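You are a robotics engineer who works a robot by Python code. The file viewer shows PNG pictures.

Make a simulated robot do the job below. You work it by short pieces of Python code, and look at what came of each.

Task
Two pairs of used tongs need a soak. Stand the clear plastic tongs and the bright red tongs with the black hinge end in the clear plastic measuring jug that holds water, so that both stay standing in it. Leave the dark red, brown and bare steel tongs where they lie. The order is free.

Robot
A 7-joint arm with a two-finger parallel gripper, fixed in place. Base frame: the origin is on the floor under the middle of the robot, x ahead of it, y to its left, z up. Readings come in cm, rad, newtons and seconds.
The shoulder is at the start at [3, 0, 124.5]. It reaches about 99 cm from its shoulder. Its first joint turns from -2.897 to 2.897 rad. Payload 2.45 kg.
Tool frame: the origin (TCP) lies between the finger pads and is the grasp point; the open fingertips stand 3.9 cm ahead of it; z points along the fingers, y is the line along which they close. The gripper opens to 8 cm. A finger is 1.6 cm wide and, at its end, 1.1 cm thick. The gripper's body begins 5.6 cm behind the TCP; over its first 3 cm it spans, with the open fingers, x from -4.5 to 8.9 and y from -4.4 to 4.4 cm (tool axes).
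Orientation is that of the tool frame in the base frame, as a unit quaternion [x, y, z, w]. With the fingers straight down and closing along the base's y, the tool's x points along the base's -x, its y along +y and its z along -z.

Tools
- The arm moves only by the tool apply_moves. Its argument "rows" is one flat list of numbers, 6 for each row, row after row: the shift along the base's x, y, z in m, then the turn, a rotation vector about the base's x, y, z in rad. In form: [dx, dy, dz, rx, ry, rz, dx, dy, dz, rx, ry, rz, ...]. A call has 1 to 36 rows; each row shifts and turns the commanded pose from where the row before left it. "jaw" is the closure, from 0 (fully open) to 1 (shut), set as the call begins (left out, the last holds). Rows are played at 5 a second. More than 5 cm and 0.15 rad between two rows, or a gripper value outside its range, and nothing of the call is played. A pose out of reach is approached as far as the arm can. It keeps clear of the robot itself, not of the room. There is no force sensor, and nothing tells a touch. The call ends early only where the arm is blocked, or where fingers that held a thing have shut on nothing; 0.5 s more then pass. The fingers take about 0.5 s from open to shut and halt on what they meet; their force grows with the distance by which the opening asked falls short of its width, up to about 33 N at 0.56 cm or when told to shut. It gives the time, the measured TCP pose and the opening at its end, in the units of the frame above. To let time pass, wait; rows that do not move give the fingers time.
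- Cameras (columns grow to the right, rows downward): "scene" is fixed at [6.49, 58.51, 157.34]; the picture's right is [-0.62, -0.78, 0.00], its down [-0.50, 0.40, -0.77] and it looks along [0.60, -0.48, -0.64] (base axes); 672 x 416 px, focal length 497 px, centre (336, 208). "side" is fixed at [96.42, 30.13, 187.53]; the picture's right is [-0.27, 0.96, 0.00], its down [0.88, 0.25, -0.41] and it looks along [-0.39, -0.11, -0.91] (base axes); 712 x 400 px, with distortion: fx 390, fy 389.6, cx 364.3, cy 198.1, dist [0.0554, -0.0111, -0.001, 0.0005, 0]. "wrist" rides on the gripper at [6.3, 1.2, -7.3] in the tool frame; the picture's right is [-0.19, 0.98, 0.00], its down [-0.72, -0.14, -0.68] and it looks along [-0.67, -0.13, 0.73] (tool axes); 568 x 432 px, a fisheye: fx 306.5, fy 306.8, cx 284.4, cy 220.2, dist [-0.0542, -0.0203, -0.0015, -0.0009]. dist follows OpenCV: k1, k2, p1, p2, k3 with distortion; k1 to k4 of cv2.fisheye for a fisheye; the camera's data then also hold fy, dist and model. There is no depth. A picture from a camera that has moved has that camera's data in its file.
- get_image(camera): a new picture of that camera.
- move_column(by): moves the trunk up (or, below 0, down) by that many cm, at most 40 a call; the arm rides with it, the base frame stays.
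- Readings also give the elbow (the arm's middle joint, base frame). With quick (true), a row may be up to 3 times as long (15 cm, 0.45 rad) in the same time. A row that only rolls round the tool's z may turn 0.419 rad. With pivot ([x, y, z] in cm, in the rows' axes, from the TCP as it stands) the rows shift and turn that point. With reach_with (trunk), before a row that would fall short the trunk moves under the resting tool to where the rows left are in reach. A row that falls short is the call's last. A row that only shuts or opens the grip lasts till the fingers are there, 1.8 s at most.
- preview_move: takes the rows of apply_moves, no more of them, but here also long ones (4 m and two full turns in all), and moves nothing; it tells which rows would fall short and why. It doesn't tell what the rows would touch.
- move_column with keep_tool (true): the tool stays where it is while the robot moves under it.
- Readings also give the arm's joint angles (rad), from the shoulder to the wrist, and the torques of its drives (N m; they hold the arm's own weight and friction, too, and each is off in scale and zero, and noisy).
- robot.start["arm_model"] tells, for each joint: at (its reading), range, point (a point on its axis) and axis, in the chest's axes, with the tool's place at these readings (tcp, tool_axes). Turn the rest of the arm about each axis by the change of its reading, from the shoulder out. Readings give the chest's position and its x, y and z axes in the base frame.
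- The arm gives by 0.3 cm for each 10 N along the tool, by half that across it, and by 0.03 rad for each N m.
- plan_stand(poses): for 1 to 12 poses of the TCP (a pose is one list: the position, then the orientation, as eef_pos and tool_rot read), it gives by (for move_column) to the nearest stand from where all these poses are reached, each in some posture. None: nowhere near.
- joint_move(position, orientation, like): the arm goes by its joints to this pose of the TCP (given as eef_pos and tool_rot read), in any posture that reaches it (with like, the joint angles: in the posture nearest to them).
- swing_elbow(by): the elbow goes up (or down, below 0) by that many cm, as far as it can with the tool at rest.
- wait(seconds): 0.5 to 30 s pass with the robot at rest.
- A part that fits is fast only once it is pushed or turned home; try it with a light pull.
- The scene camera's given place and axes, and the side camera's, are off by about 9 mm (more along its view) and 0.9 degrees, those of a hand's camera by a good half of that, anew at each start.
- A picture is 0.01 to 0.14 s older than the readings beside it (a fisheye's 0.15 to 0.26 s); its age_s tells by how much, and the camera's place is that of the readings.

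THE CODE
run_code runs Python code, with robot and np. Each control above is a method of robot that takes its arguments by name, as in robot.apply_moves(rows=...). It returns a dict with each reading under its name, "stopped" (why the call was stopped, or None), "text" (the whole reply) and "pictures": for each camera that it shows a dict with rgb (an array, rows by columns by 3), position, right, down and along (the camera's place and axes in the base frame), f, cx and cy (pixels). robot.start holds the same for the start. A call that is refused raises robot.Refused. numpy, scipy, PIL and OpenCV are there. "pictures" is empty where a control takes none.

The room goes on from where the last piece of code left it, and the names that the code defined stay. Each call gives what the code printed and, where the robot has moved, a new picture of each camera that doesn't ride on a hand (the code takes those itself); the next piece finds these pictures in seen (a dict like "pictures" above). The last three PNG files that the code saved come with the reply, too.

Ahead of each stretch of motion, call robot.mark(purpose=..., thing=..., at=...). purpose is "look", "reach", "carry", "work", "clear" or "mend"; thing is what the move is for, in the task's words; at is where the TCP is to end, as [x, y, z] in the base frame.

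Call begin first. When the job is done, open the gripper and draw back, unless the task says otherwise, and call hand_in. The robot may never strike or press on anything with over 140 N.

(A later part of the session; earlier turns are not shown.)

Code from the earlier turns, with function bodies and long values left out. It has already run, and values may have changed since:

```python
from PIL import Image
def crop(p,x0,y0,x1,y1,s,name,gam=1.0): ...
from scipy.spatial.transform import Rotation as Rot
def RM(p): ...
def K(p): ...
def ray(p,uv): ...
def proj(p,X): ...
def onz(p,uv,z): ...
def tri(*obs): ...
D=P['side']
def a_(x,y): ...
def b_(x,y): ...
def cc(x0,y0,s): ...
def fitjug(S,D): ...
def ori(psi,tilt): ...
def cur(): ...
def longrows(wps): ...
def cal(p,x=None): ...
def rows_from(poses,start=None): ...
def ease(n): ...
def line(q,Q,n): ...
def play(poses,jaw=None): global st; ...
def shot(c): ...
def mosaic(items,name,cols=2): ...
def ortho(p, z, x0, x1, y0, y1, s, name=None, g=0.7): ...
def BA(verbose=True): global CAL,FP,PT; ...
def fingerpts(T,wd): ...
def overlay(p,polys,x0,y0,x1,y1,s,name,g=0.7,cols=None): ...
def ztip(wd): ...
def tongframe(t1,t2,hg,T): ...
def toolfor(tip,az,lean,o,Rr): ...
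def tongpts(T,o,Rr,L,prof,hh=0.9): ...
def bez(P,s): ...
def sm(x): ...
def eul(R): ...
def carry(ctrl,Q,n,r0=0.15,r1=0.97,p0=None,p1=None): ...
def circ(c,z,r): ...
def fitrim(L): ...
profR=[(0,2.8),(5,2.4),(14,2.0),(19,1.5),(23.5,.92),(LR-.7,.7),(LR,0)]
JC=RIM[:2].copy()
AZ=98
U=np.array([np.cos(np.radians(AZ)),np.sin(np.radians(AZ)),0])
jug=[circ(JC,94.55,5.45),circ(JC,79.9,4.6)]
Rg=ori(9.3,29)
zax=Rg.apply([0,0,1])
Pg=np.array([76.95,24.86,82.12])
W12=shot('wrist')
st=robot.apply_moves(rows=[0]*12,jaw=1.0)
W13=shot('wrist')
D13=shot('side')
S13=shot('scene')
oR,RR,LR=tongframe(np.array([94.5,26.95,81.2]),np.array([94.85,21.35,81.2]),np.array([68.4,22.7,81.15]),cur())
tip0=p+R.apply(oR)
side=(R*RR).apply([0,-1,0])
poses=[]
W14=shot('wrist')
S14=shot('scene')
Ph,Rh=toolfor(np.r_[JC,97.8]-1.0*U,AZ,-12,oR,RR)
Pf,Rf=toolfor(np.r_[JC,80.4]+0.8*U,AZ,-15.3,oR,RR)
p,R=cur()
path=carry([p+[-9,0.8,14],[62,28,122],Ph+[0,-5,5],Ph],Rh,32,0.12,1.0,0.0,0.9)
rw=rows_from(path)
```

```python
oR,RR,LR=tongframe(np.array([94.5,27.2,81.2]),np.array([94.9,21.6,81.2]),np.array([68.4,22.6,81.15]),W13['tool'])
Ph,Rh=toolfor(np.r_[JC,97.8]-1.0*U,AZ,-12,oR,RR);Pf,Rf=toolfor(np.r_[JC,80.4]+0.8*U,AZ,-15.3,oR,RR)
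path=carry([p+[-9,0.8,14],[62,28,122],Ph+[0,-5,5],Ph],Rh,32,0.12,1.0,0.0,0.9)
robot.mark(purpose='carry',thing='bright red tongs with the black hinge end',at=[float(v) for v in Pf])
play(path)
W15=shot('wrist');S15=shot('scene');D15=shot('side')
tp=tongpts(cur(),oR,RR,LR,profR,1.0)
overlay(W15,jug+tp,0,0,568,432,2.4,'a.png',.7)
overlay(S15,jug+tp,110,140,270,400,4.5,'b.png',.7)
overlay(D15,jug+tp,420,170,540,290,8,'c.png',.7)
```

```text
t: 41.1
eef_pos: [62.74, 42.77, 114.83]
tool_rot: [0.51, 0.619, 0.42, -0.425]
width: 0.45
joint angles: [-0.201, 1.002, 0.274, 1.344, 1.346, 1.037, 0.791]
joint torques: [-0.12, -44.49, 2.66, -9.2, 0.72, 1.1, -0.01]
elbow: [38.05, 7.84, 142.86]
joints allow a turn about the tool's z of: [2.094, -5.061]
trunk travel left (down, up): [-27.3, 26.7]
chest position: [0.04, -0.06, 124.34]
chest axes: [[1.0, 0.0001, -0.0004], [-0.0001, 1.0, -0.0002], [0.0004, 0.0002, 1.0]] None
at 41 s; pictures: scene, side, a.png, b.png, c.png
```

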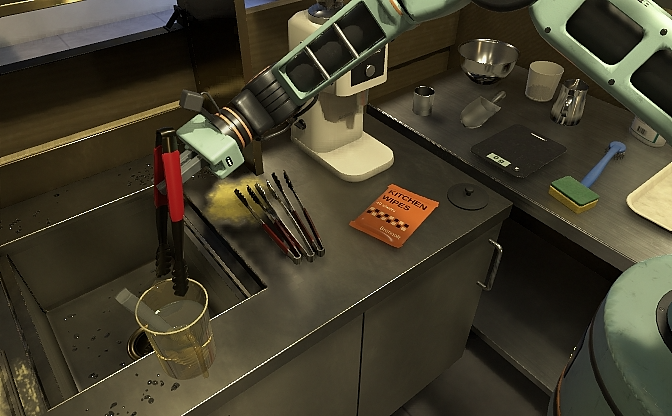

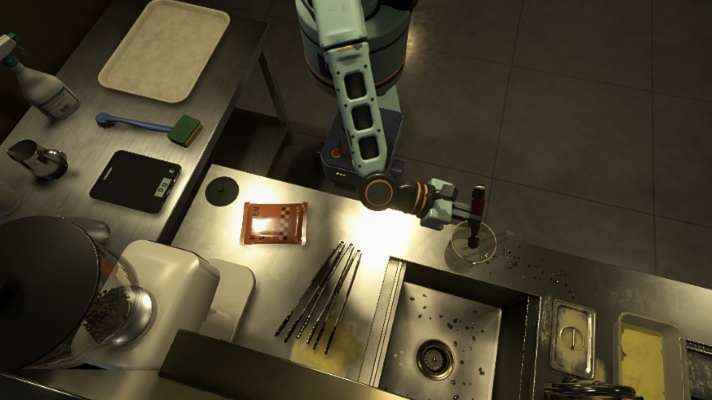

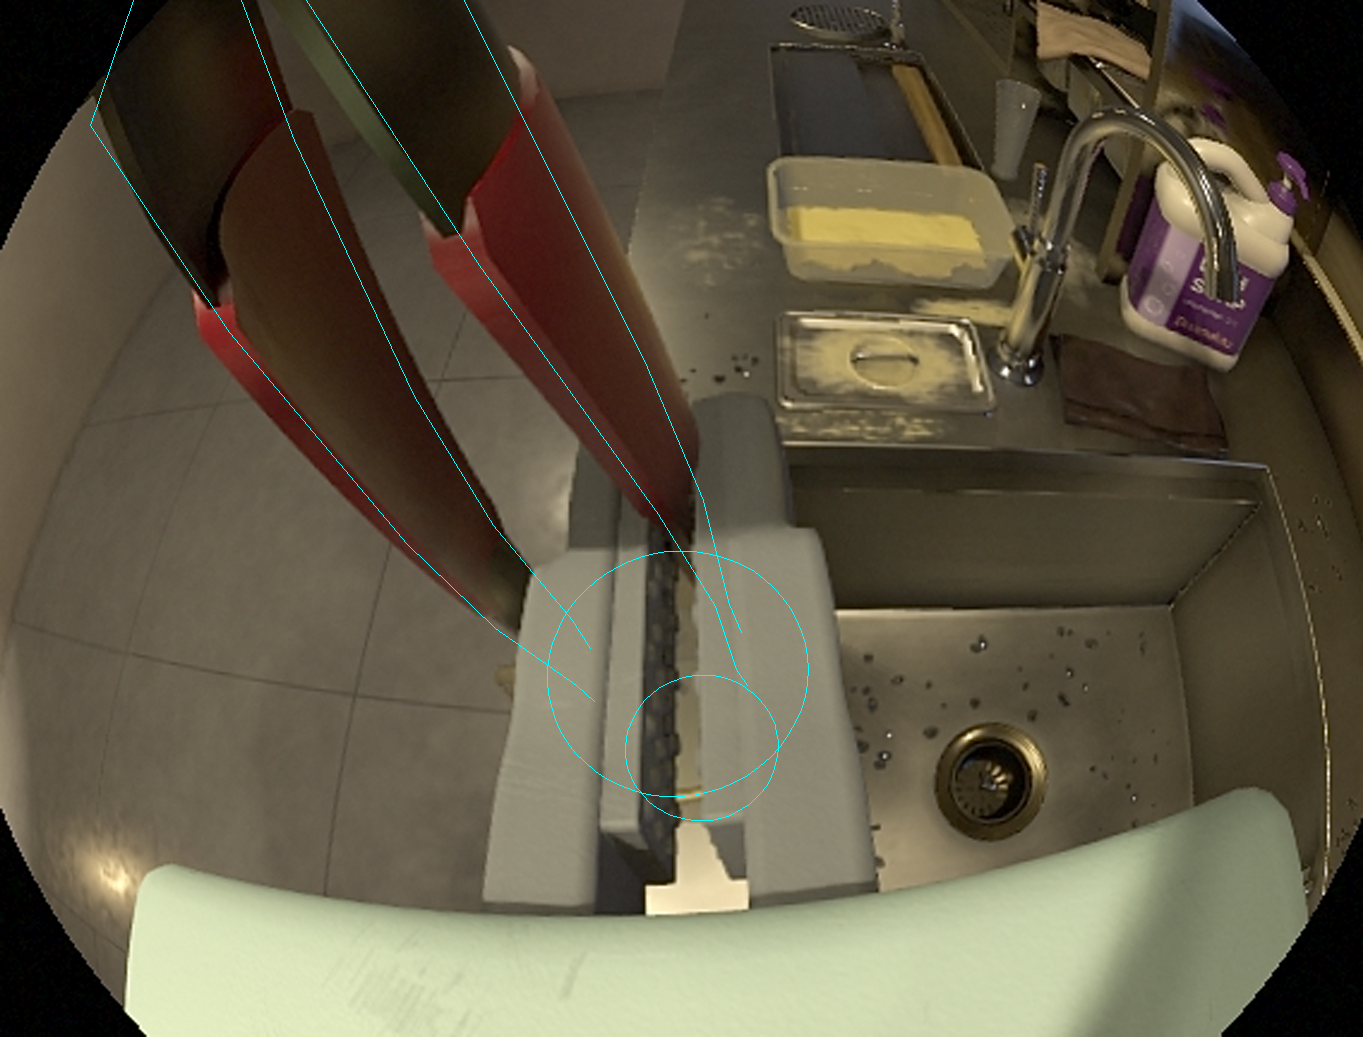

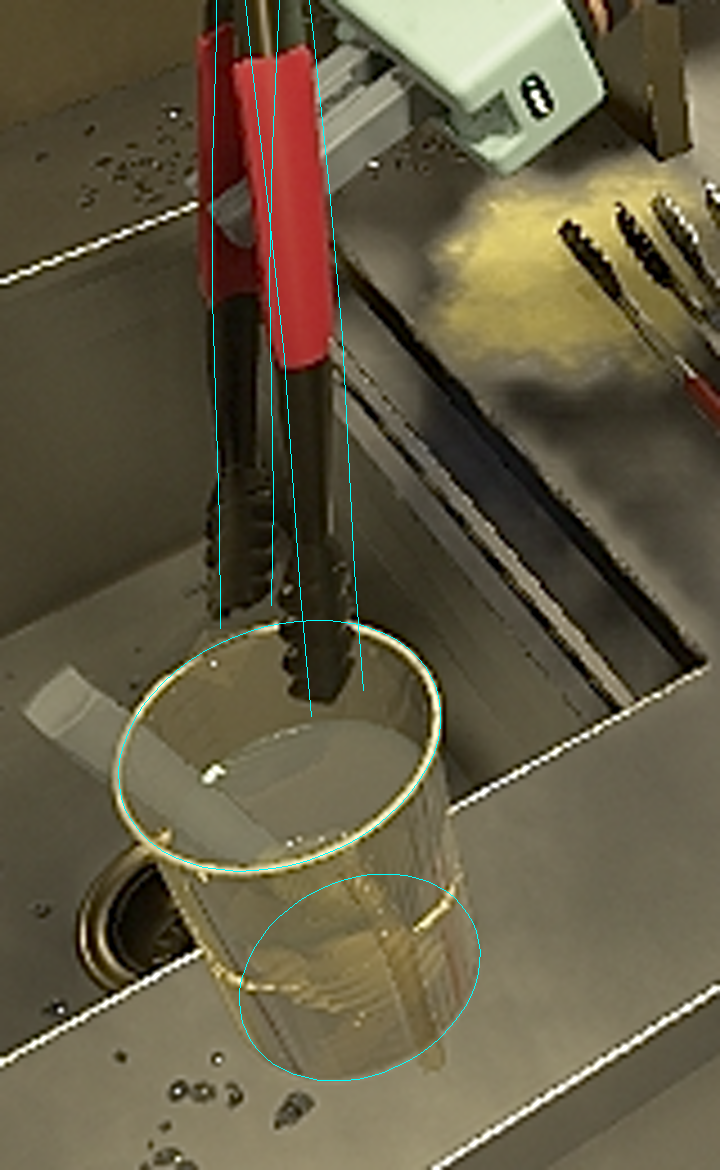

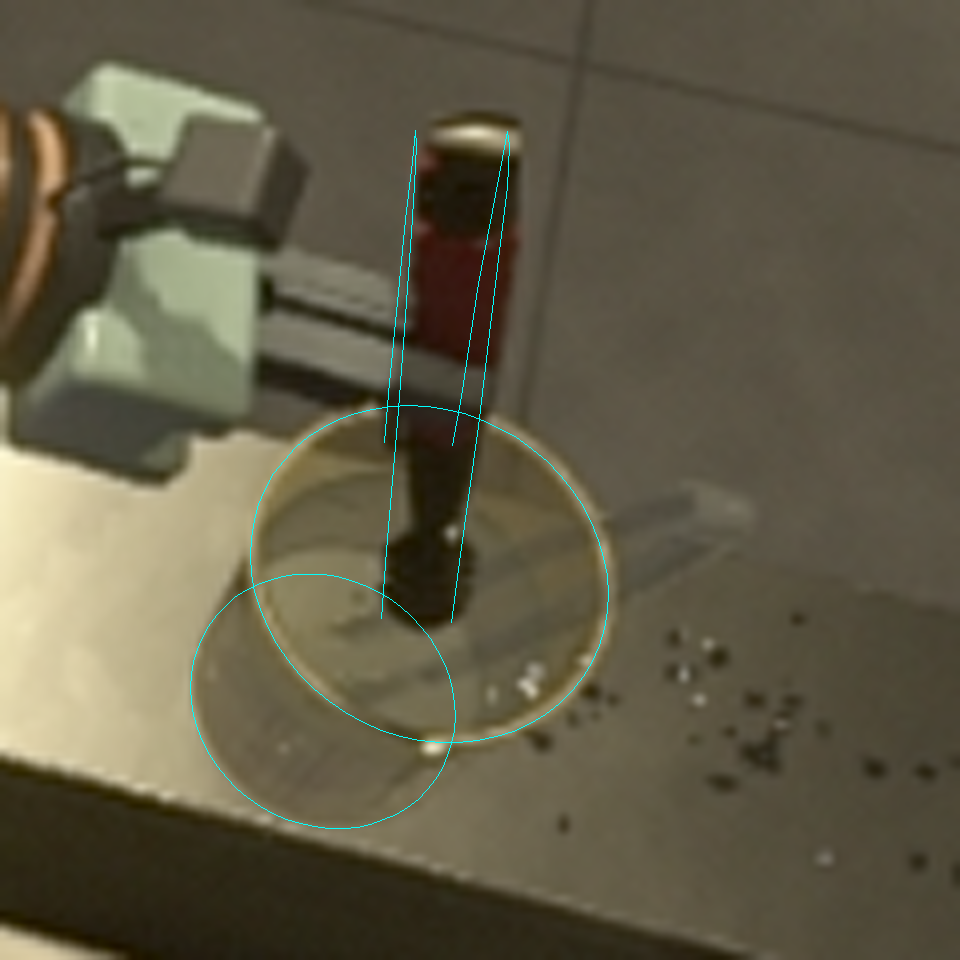

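```python
Pf,Rf=toolfor(np.r_[JC,80.3]+0.5*U,AZ,-15.3,oR,RR)
robot.mark(purpose='carry',thing='bright red tongs with the black hinge end',at=[float(v) for v in Pf])
print(Pf)
play(line(Pf,Rf,14))
W16=shot('wrist');S16=shot('scene');D16=shot('side')
overlay(W16,jug,0,0,568,432,2.4,'a.png',.7)
overlay(S16,jug,100,210,260,400,6,'b.png',.7)
overlay(D16,jug,410,180,530,290,8,'c.png',.7)
```

```text
[62.498 43.362 97.014]
t: 44.2
eef_pos: [62.55, 43.48, 97.19]
tool_rot: [0.5, 0.602, 0.443, -0.437]
width: 0.45
joint angles: [-0.202, 1.365, 0.298, 1.173, 1.407, 1.044, 0.552]
joint torques: [0.33, -43.68, 2.95, -6.37, 0.33, 1.07, -0.12]
elbow: [42.3, 9.35, 128.85]
joints allow a turn about the tool's z of: [2.443, -3.665]
trunk travel left (down, up): [-27.3, 26.7]
chest position: [0.03, -0.08, 124.38]
chest axes: [[1.0, 0.0001, -0.0002], [-0.0001, 1.0, 0.0], [0.0002, 0.0, 1.0]] None
at 44 s; pictures: scene, side, a.png, b.png, c.png
```

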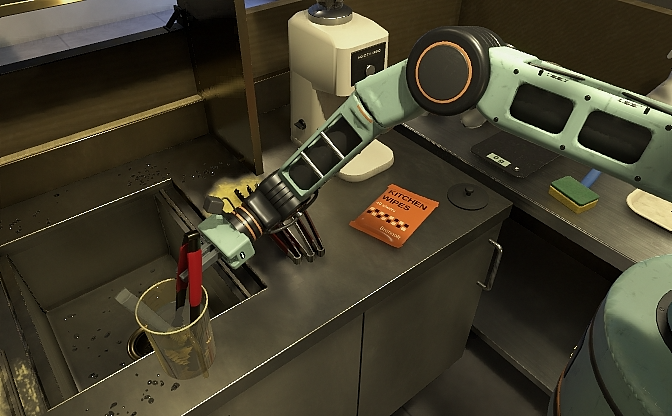

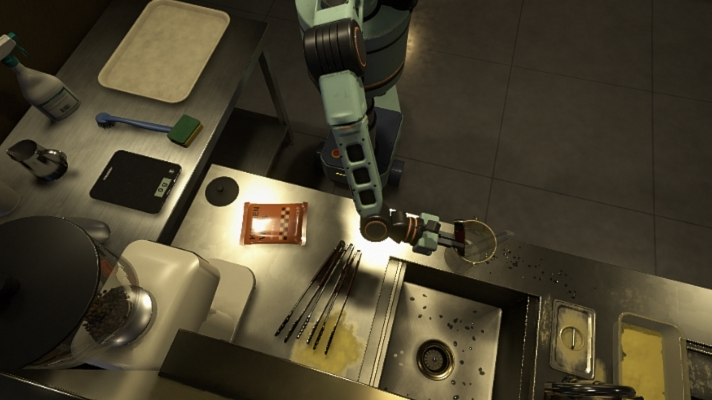

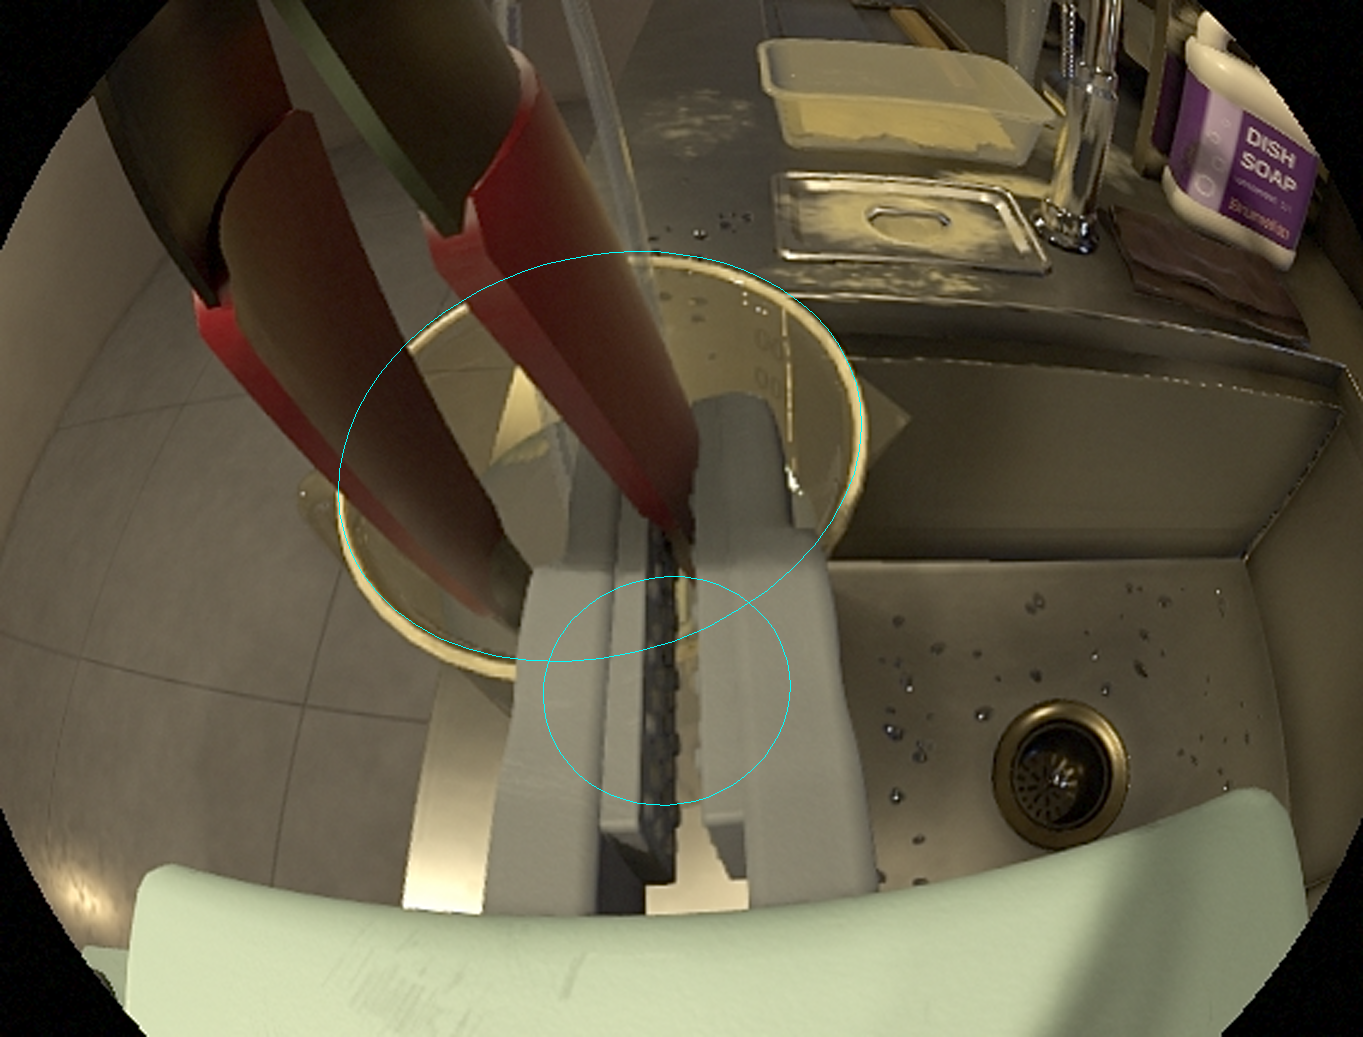

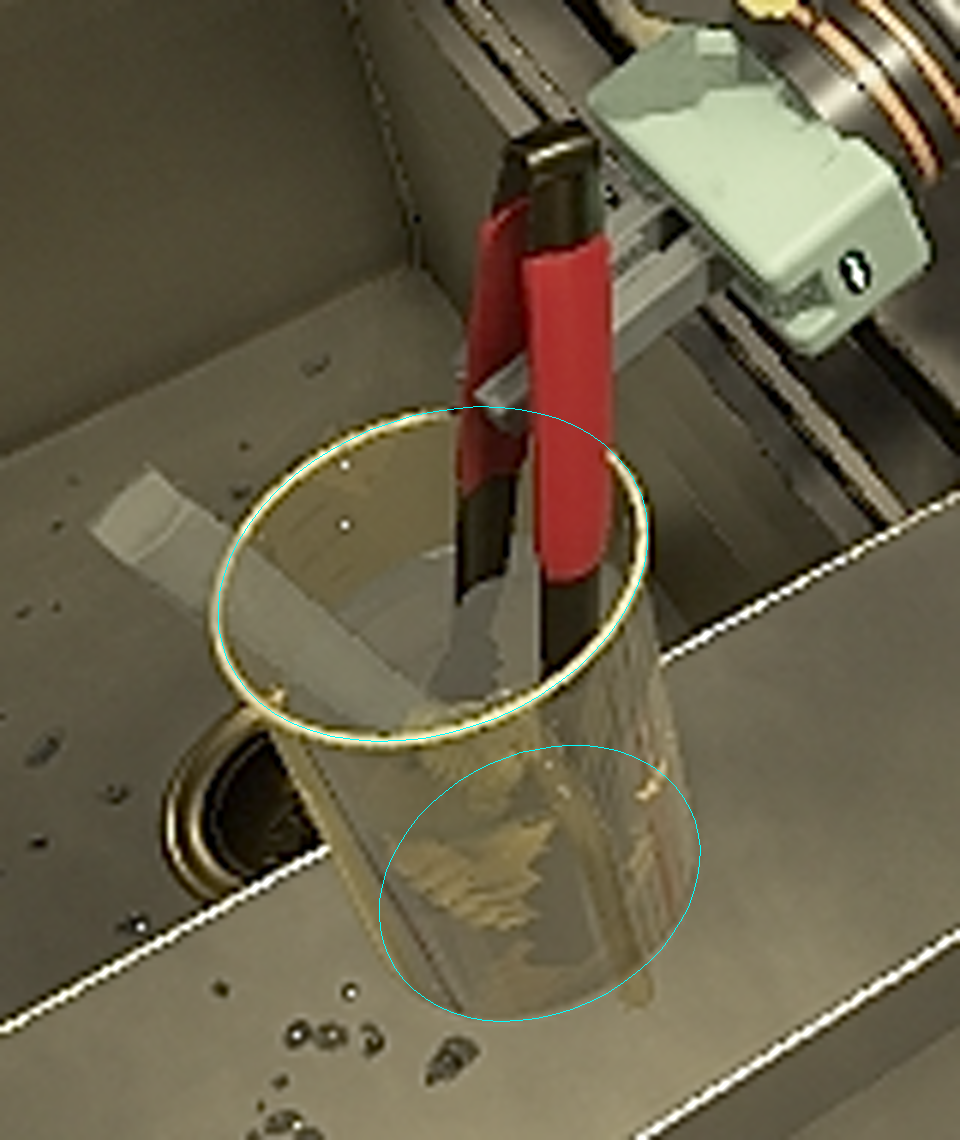

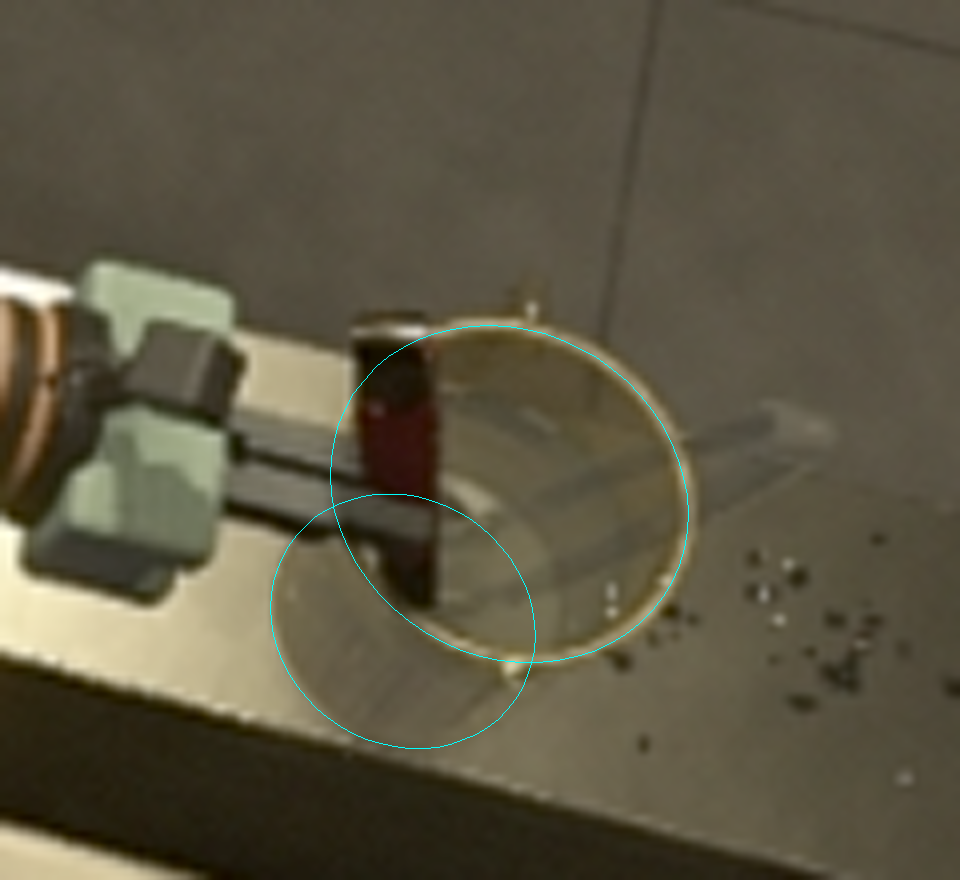

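```python
p,R=cur();zax=R.apply([0,0,1])
q=p-7*zax+[0,0,0.3]; q2=q-7*zax+[-3,0,8]
robot.mark(purpose='clear',thing='bright red tongs with the black hinge end',at=[float(v) for v in q2])
play([(p,R)]+line(q,R,6),jaw=0.79)
W17=shot('wrist');S17=shot('scene');D17=shot('side')
overlay(W17,jug,0,0,568,432,2.4,'a.png',.7)
overlay(S17,jug,100,210,260,400,6,'b.png',.7)
```

```text
t: 46.5
eef_pos: [63.04, 36.43, 98.96]
tool_rot: [0.5, 0.602, 0.443, -0.438]
width: 1.68
joint angles: [-0.096, 1.293, 0.281, 1.285, 1.363, 1.108, 0.522]
joint torques: [0.11, -44.55, 2.85, -7.13, 0.46, 1.45, -0.04]
elbow: [42.64, 4.72, 131.72]
joints allow a turn about the tool's z of: [2.443, -4.712]
trunk travel left (down, up): [-27.3, 26.7]
chest position: [0.03, -0.08, 124.38]
chest axes: [[1.0, 0.0001, -0.0003], [-0.0001, 1.0, 0.0], [0.0003, 0.0, 1.0]] None
at 46 s; pictures: scene, side, a.png, b.png
```

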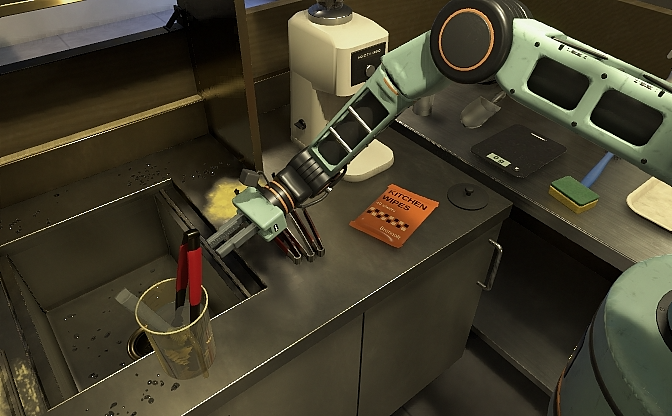

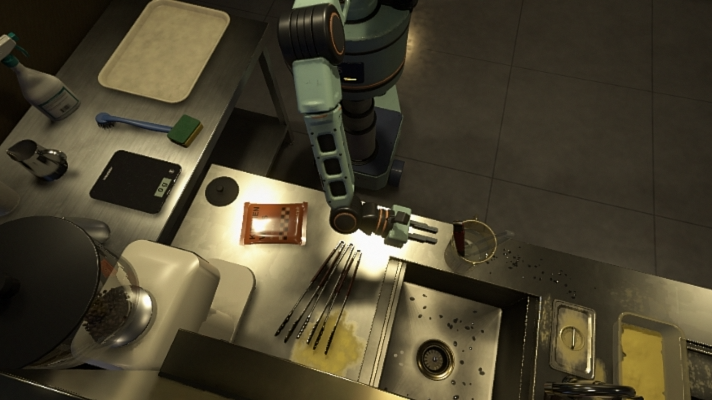

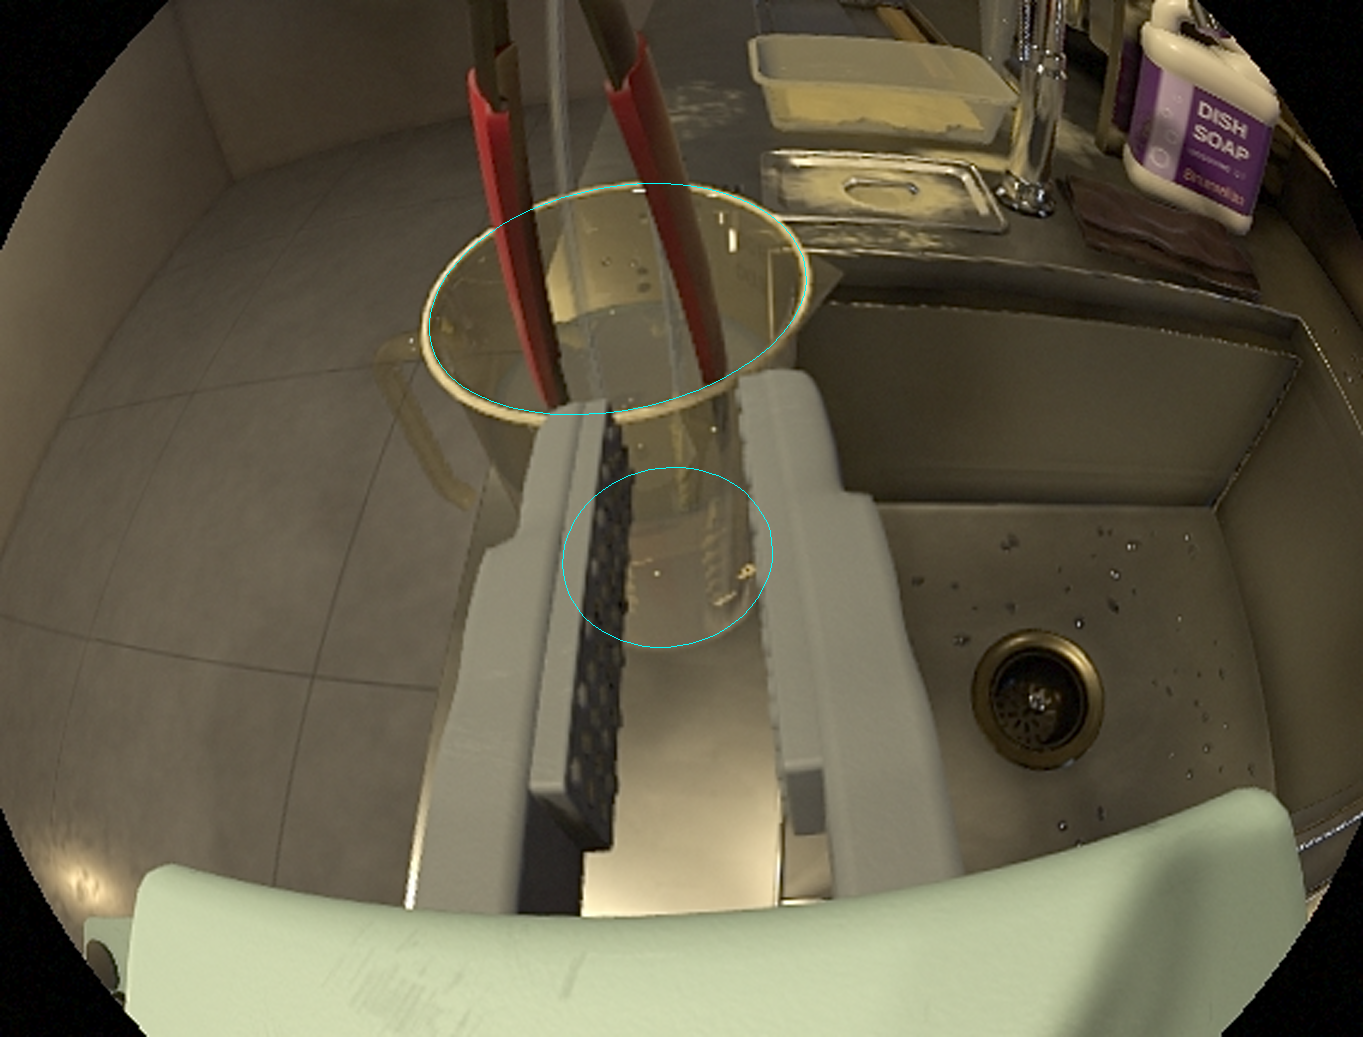

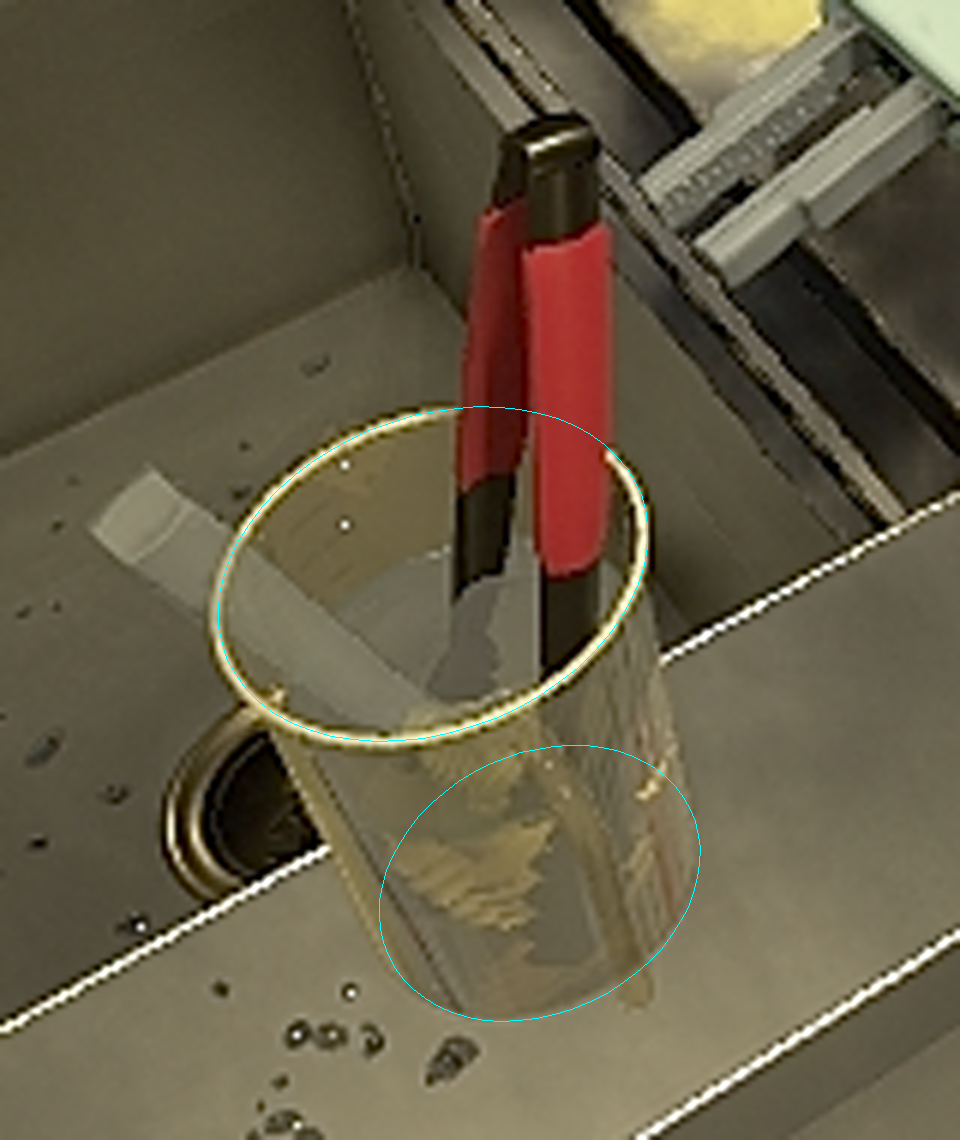

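```python
p,R=cur();q2=p+[-4,-10,10]
robot.mark(purpose='clear',thing='bright red tongs with the black hinge end',at=[float(v) for v in q2])
play(line(q2,R,7),jaw=0.0)
W18=shot('wrist');S18=shot('scene');D18=shot('side')
mosaic([(S17,100,210,140,190,5,.7),(S18,100,210,140,190,5,.7)],'a.png')
Image.fromarray(np.hstack([ortho(p,81.3,62,98,1,29,24,None,0.9) for p in (D,D18)])).save('b.png')
mosaic([(D,430,200,110,100,6,.7),(D18,430,200,110,100,6,.7)],'c.png')
```

```text
t: 48.3
eef_pos: [58.96, 26.65, 108.99]
tool_rot: [0.502, 0.601, 0.444, -0.435]
width: 7.99
joint angles: [0.063, 0.991, 0.255, 1.644, 1.34, 1.194, 0.468]
joint torques: [0.71, -41.14, 2.36, -6.39, 0.45, 1.55, -0.1]
elbow: [38.94, -1.21, 143.58]
joints allow a turn about the tool's z of: [2.443, -4.887]
trunk travel left (down, up): [-27.3, 26.7]
chest position: [0.09, -0.01, 124.3]
chest axes: [[1.0, 0.0001, -0.0004], [-0.0001, 1.0, 0.0], [0.0004, 0.0, 1.0]] None
at 48 s; pictures: scene, side, a.png, b.png, c.png
```

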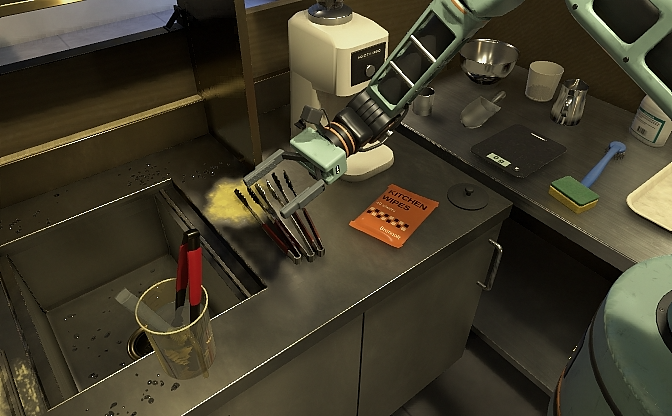

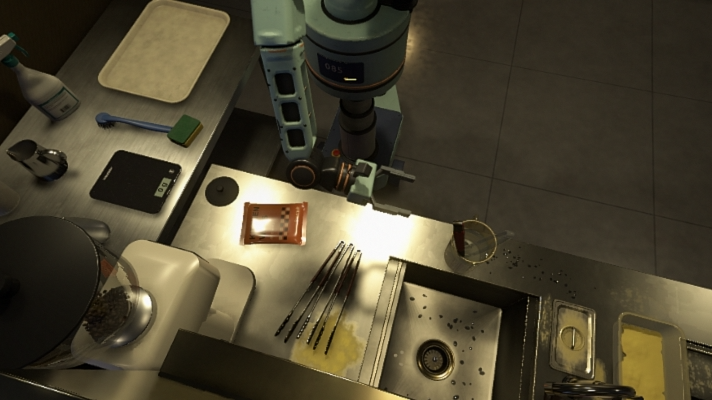

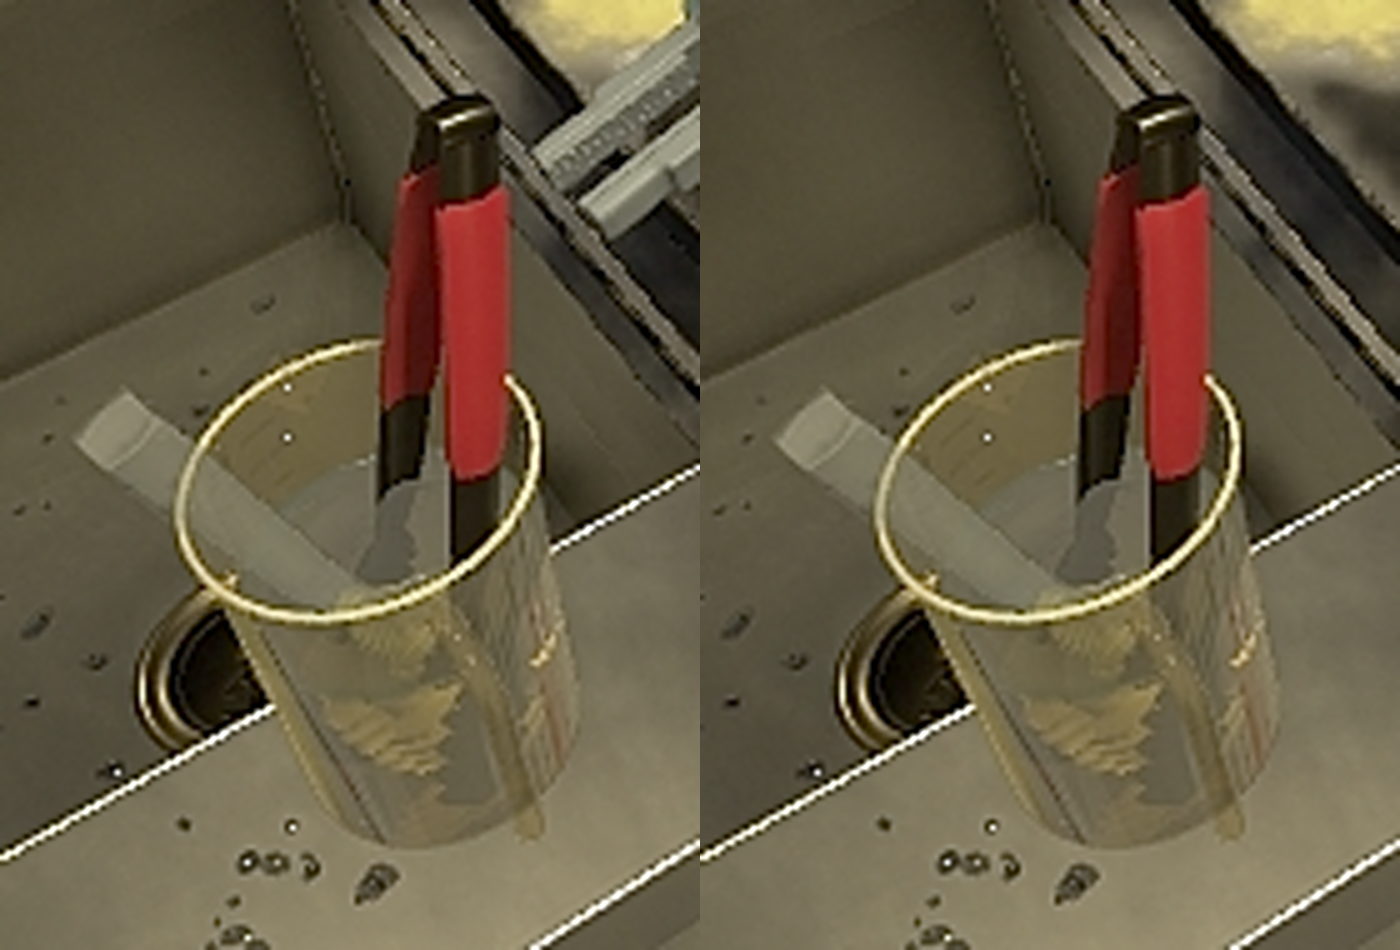

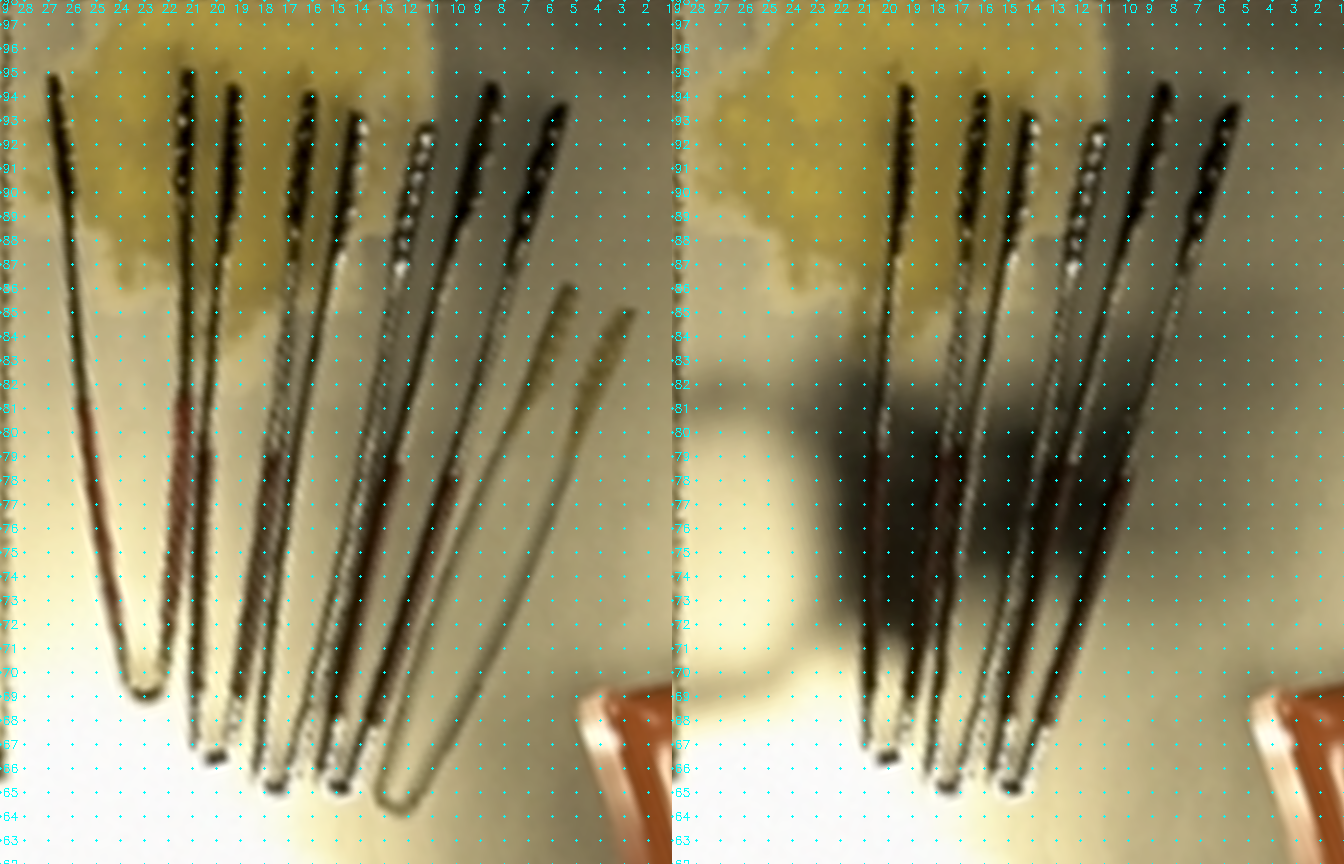

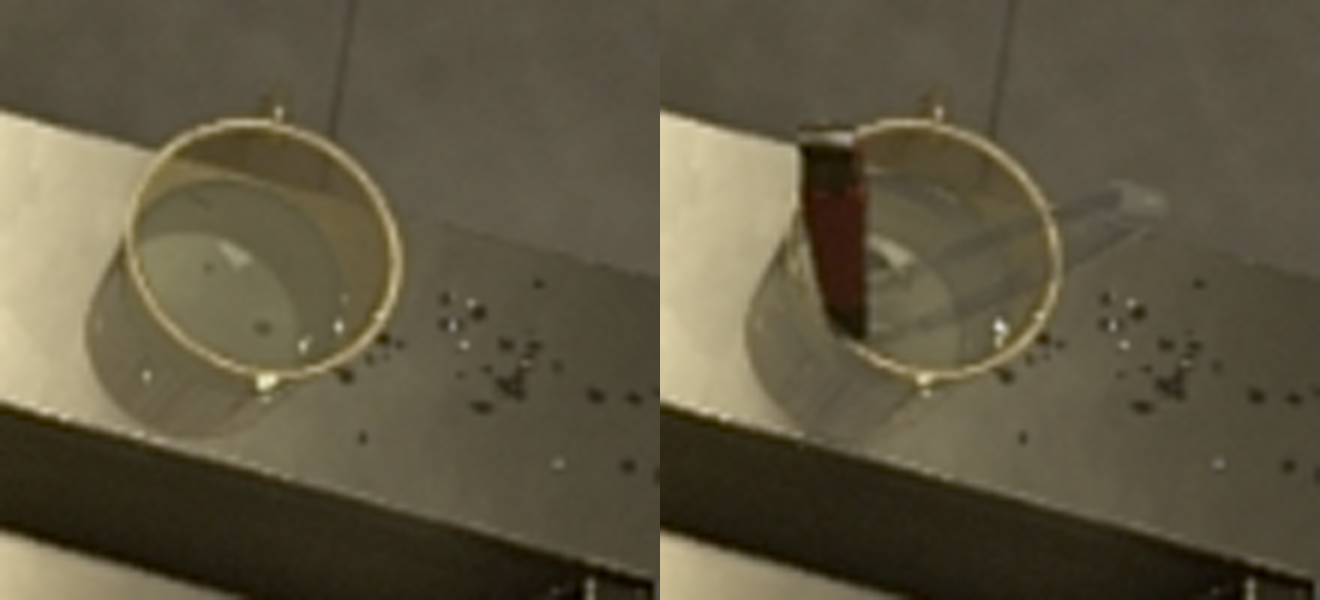

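Request:
hand_in()

```text
Handed in.
```

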